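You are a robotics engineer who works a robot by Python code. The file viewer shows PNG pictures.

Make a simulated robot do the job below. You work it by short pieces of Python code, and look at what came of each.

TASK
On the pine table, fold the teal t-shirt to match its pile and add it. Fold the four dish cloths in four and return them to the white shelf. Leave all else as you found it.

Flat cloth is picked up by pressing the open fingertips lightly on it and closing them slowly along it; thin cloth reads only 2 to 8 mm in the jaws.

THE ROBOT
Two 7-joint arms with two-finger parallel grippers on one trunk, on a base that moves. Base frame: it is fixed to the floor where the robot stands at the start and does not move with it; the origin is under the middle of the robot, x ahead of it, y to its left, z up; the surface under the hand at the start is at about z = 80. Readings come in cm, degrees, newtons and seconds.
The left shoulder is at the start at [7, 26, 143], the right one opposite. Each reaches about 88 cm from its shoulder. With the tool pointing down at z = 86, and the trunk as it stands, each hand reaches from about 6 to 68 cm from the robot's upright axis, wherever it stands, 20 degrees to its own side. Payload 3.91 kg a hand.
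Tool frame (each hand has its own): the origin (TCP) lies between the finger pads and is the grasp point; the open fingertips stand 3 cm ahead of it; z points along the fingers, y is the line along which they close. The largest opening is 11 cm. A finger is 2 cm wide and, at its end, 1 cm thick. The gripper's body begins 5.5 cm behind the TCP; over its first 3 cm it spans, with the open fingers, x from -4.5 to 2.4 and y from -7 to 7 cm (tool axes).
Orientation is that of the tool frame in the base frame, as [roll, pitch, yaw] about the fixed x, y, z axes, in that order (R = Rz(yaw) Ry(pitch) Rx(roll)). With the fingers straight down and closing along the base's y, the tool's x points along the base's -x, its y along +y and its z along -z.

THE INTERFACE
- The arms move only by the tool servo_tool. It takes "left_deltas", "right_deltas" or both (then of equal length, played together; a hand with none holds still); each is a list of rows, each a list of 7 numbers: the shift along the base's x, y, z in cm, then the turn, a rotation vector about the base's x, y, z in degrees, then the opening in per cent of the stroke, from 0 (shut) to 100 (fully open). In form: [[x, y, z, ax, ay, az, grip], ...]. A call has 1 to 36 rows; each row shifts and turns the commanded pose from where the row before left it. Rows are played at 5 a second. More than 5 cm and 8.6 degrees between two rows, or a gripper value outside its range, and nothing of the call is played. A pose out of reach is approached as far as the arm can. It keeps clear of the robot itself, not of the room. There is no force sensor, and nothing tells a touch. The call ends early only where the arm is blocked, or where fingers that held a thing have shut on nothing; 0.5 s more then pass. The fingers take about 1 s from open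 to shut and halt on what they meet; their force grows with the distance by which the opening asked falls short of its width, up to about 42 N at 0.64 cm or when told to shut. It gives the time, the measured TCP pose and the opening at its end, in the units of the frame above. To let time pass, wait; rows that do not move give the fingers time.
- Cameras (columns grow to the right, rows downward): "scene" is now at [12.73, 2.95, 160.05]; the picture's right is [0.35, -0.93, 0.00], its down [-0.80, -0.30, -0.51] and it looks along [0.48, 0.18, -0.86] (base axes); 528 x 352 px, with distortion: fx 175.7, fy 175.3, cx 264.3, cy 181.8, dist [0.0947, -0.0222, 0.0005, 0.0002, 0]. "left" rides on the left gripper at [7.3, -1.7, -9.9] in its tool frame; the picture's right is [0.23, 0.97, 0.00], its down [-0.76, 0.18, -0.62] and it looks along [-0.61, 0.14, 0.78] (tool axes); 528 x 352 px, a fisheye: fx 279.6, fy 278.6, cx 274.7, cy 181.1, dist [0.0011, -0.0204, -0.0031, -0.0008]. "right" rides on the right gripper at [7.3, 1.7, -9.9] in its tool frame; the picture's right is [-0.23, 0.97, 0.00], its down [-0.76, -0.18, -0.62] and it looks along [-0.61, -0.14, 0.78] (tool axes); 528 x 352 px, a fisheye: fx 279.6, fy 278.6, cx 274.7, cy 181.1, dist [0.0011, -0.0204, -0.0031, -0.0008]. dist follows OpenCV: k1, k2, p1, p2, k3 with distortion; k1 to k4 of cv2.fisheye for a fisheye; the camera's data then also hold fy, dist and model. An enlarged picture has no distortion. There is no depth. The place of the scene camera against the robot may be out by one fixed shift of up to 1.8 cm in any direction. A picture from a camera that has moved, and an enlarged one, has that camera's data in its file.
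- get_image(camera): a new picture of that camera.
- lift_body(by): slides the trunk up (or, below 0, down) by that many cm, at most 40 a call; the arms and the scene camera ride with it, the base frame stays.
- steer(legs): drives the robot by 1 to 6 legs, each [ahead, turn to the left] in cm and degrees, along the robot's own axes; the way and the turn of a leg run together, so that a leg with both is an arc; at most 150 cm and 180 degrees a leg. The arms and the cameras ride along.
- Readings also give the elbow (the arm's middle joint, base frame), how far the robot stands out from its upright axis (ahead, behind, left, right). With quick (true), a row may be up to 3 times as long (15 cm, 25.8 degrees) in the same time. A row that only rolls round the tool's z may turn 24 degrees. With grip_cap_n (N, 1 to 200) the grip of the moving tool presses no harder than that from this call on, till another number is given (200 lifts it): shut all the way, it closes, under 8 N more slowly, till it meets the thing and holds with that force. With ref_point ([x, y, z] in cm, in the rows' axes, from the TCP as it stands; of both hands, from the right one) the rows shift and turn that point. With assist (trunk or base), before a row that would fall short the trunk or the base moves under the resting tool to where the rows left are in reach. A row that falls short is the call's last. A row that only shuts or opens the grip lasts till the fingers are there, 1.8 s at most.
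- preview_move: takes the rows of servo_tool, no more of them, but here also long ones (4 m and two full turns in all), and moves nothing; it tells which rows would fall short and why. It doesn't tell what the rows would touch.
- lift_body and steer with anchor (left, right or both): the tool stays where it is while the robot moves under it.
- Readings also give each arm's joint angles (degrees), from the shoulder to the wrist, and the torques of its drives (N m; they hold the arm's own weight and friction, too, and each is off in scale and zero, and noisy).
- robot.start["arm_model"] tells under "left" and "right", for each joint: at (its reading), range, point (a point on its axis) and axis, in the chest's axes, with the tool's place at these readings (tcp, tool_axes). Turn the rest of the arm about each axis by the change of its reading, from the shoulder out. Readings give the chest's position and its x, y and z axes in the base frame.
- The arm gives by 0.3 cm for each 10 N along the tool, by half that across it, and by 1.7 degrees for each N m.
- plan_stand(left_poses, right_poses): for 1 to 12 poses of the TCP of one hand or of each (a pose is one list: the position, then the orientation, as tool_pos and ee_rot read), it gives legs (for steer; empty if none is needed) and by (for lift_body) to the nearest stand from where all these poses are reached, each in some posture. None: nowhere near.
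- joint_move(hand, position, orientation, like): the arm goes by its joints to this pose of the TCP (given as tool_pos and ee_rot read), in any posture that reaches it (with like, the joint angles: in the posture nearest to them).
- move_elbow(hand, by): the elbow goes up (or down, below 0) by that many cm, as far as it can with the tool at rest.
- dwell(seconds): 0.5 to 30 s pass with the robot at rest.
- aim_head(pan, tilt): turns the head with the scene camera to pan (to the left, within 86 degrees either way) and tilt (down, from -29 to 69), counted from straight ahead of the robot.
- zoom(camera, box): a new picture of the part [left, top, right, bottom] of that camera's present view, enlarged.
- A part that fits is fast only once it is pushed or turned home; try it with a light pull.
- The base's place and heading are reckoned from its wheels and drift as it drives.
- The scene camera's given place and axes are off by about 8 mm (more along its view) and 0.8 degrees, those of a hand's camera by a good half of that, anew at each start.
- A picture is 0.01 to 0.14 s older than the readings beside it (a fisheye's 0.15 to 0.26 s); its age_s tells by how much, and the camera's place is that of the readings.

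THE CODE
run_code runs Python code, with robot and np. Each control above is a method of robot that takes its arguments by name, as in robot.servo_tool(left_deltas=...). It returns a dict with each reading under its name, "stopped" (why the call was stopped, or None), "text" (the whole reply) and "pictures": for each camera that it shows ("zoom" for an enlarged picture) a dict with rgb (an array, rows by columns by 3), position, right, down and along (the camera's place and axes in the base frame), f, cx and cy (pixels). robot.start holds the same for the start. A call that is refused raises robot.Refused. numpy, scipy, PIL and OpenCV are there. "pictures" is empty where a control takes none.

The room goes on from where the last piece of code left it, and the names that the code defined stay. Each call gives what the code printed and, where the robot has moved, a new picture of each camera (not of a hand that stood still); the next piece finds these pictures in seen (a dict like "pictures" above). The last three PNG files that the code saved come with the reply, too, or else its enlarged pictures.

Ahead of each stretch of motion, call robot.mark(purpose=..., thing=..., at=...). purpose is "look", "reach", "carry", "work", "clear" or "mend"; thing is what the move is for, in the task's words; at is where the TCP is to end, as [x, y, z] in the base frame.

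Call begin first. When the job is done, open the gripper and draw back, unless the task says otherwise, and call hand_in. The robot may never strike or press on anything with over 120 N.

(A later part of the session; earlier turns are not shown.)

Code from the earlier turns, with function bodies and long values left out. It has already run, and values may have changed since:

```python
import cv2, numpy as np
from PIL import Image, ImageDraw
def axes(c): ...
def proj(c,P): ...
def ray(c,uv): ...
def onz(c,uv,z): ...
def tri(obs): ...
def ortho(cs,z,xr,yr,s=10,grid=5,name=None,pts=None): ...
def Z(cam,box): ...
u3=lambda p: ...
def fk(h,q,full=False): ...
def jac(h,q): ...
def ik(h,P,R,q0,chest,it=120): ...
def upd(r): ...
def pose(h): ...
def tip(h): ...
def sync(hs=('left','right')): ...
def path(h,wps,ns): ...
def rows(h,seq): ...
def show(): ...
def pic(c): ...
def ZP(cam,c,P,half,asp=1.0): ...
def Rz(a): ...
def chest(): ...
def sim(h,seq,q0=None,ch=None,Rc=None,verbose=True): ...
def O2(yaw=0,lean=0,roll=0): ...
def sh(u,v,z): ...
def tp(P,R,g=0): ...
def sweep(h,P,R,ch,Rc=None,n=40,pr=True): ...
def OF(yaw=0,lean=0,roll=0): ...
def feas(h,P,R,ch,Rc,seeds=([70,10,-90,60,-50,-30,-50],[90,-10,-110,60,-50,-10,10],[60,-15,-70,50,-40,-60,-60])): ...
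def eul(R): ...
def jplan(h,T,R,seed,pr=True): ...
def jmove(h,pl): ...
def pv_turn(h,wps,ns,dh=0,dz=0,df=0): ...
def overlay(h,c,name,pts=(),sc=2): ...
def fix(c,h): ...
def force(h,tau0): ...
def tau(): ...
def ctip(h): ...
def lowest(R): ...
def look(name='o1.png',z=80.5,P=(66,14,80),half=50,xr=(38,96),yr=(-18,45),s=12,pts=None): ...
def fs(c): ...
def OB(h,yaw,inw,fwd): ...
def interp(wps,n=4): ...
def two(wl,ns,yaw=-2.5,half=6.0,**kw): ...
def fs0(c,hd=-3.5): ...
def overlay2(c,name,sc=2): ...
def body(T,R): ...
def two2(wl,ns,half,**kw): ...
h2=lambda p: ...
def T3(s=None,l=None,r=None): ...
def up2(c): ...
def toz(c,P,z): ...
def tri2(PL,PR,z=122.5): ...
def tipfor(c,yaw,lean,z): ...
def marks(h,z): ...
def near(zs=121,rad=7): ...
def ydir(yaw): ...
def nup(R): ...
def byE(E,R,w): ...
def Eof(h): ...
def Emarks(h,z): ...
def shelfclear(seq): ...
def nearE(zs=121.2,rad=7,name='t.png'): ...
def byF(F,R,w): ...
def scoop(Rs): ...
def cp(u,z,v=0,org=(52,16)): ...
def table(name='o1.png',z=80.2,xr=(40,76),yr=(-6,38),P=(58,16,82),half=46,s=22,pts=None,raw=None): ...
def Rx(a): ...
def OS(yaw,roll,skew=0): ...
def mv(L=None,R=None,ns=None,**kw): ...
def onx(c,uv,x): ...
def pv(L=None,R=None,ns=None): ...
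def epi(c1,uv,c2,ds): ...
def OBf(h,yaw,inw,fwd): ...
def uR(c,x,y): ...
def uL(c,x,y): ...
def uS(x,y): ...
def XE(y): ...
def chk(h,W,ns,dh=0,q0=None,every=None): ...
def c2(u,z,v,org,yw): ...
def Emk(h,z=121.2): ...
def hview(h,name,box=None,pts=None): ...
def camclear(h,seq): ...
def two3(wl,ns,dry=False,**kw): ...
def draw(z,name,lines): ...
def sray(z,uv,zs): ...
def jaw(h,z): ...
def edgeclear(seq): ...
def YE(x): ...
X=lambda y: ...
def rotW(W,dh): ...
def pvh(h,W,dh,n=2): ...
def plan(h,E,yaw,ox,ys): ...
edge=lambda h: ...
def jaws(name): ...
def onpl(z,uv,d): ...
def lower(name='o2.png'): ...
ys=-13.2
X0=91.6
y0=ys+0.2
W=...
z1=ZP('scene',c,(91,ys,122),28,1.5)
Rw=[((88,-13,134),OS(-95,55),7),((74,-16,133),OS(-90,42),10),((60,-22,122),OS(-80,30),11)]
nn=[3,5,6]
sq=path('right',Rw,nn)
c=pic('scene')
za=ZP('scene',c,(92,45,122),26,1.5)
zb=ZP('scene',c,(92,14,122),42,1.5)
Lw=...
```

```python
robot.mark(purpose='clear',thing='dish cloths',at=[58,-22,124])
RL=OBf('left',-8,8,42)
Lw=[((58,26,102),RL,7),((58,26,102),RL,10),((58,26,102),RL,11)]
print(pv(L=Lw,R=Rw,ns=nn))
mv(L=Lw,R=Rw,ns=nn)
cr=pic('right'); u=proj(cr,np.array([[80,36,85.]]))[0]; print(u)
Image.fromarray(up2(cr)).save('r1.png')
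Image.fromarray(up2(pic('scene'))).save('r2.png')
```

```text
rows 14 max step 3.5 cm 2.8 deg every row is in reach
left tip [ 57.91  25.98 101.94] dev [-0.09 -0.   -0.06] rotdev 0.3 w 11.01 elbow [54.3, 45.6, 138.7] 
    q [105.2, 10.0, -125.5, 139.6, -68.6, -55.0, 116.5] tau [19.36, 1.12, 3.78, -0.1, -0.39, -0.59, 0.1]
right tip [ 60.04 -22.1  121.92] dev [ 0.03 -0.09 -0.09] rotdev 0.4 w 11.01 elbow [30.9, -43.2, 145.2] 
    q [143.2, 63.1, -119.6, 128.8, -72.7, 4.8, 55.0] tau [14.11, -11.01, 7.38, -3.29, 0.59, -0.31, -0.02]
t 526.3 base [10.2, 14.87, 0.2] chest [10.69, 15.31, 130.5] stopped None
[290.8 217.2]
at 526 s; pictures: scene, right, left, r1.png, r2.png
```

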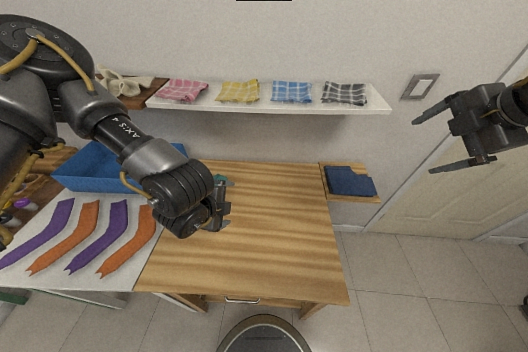

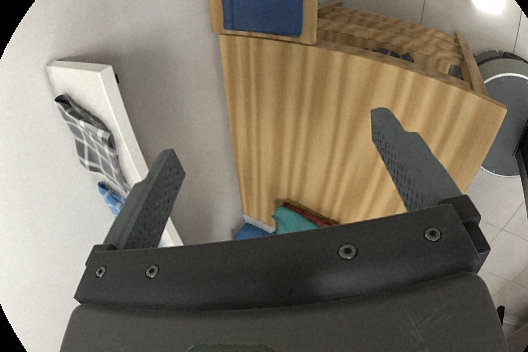

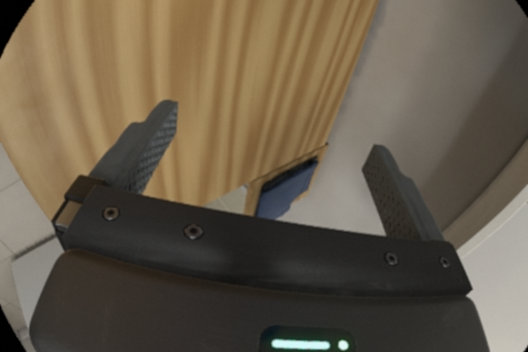

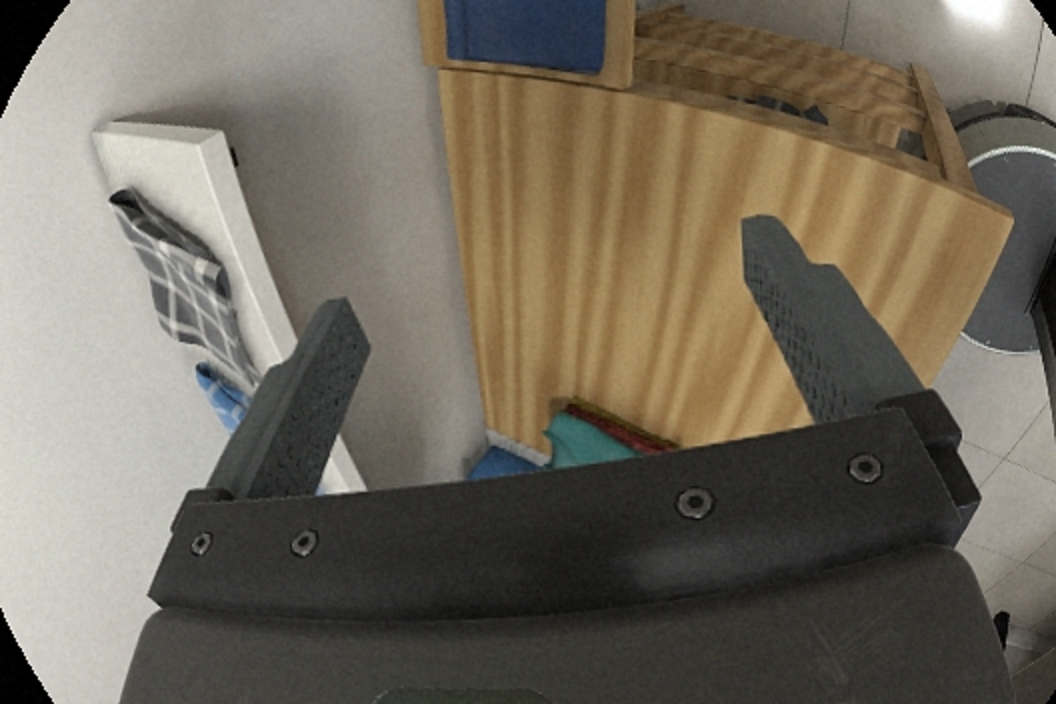

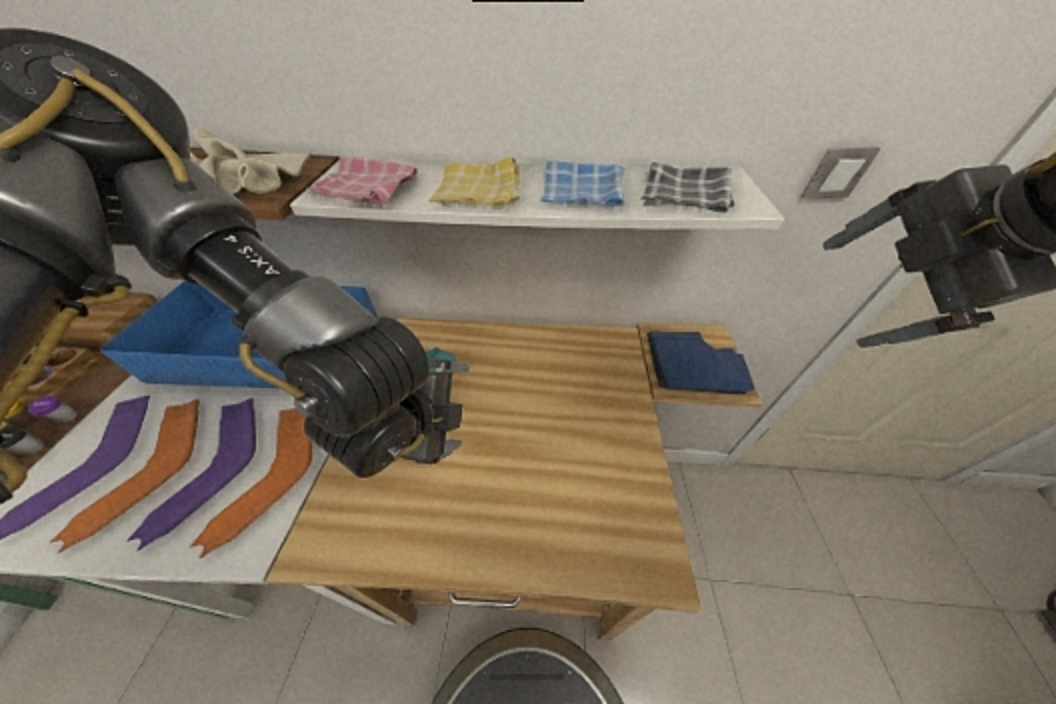

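```python
z=Z('right',[262,180,352,250]); Image.fromarray(np.rot90(up2(z),-1).copy()).save('r1.png')
c=pic('scene'); zb=ZP('scene',c,(92,15,122),62,1.5); Image.fromarray(up2(zb)).save('r2.png')
```

```text
at 526 s; pictures: r1.png, r2.png
```

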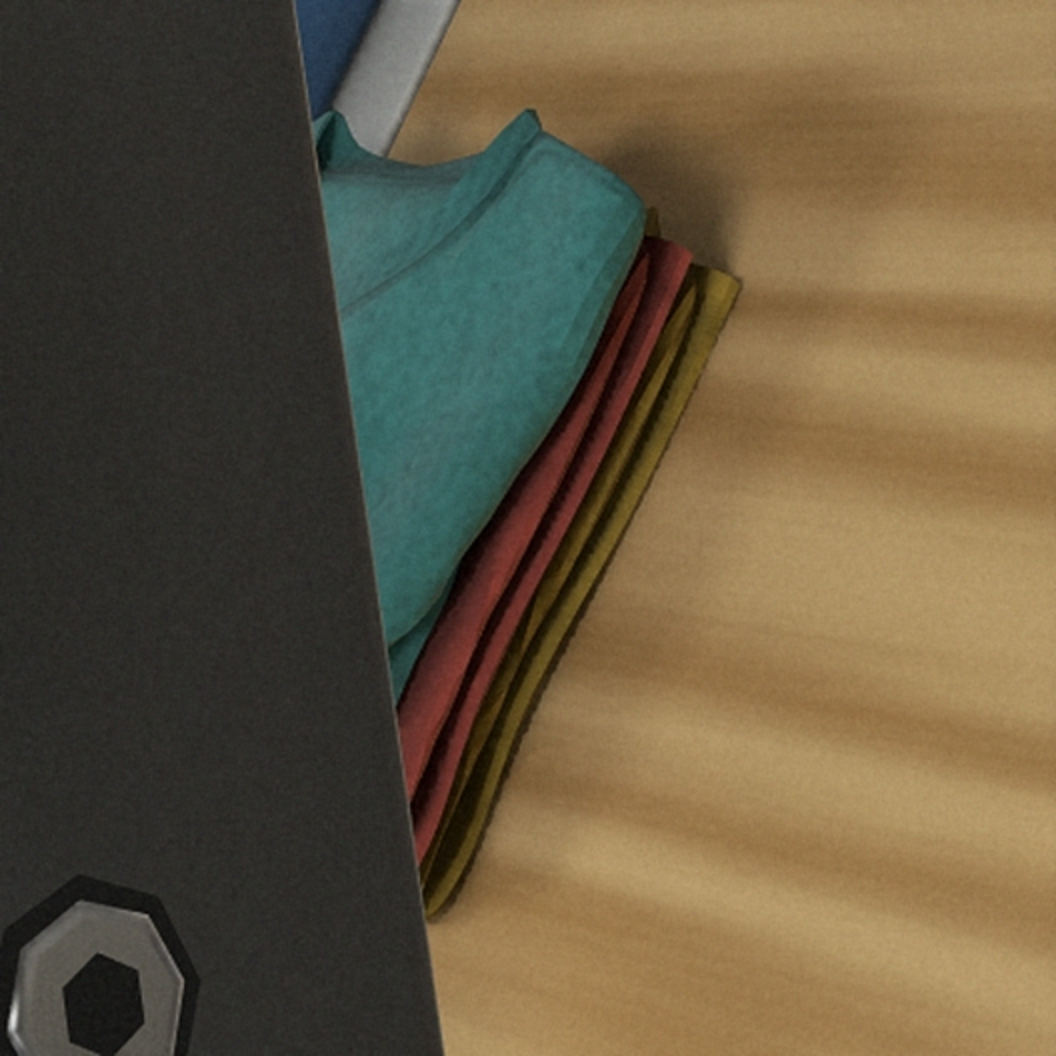

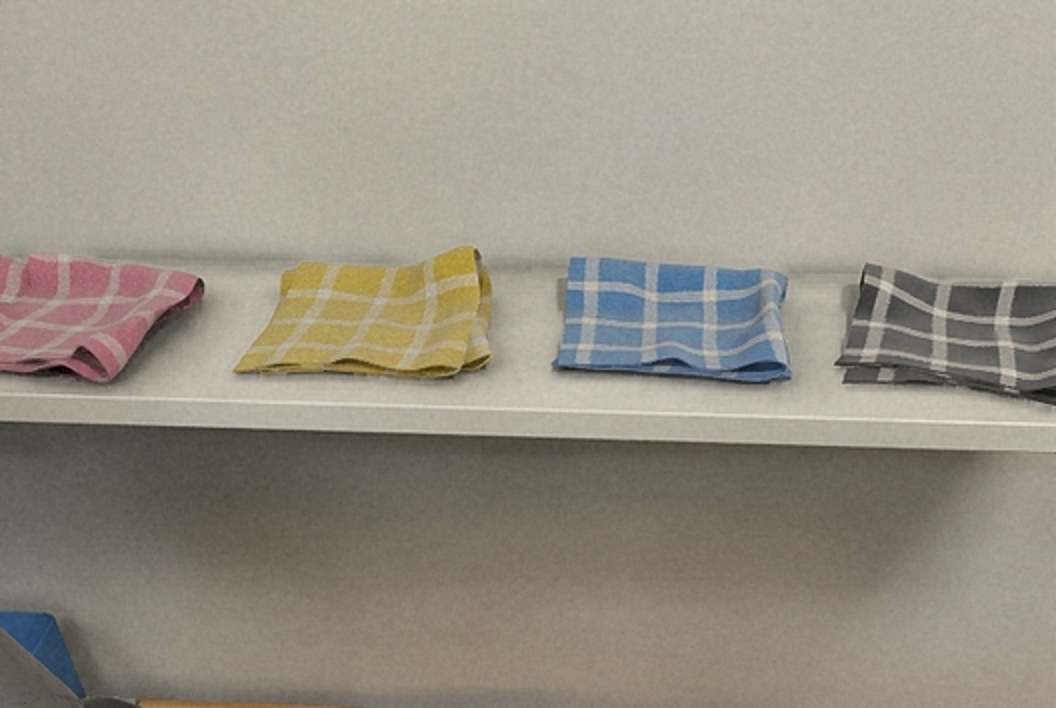

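Request:
hand_in()

```text
Handed in.
```

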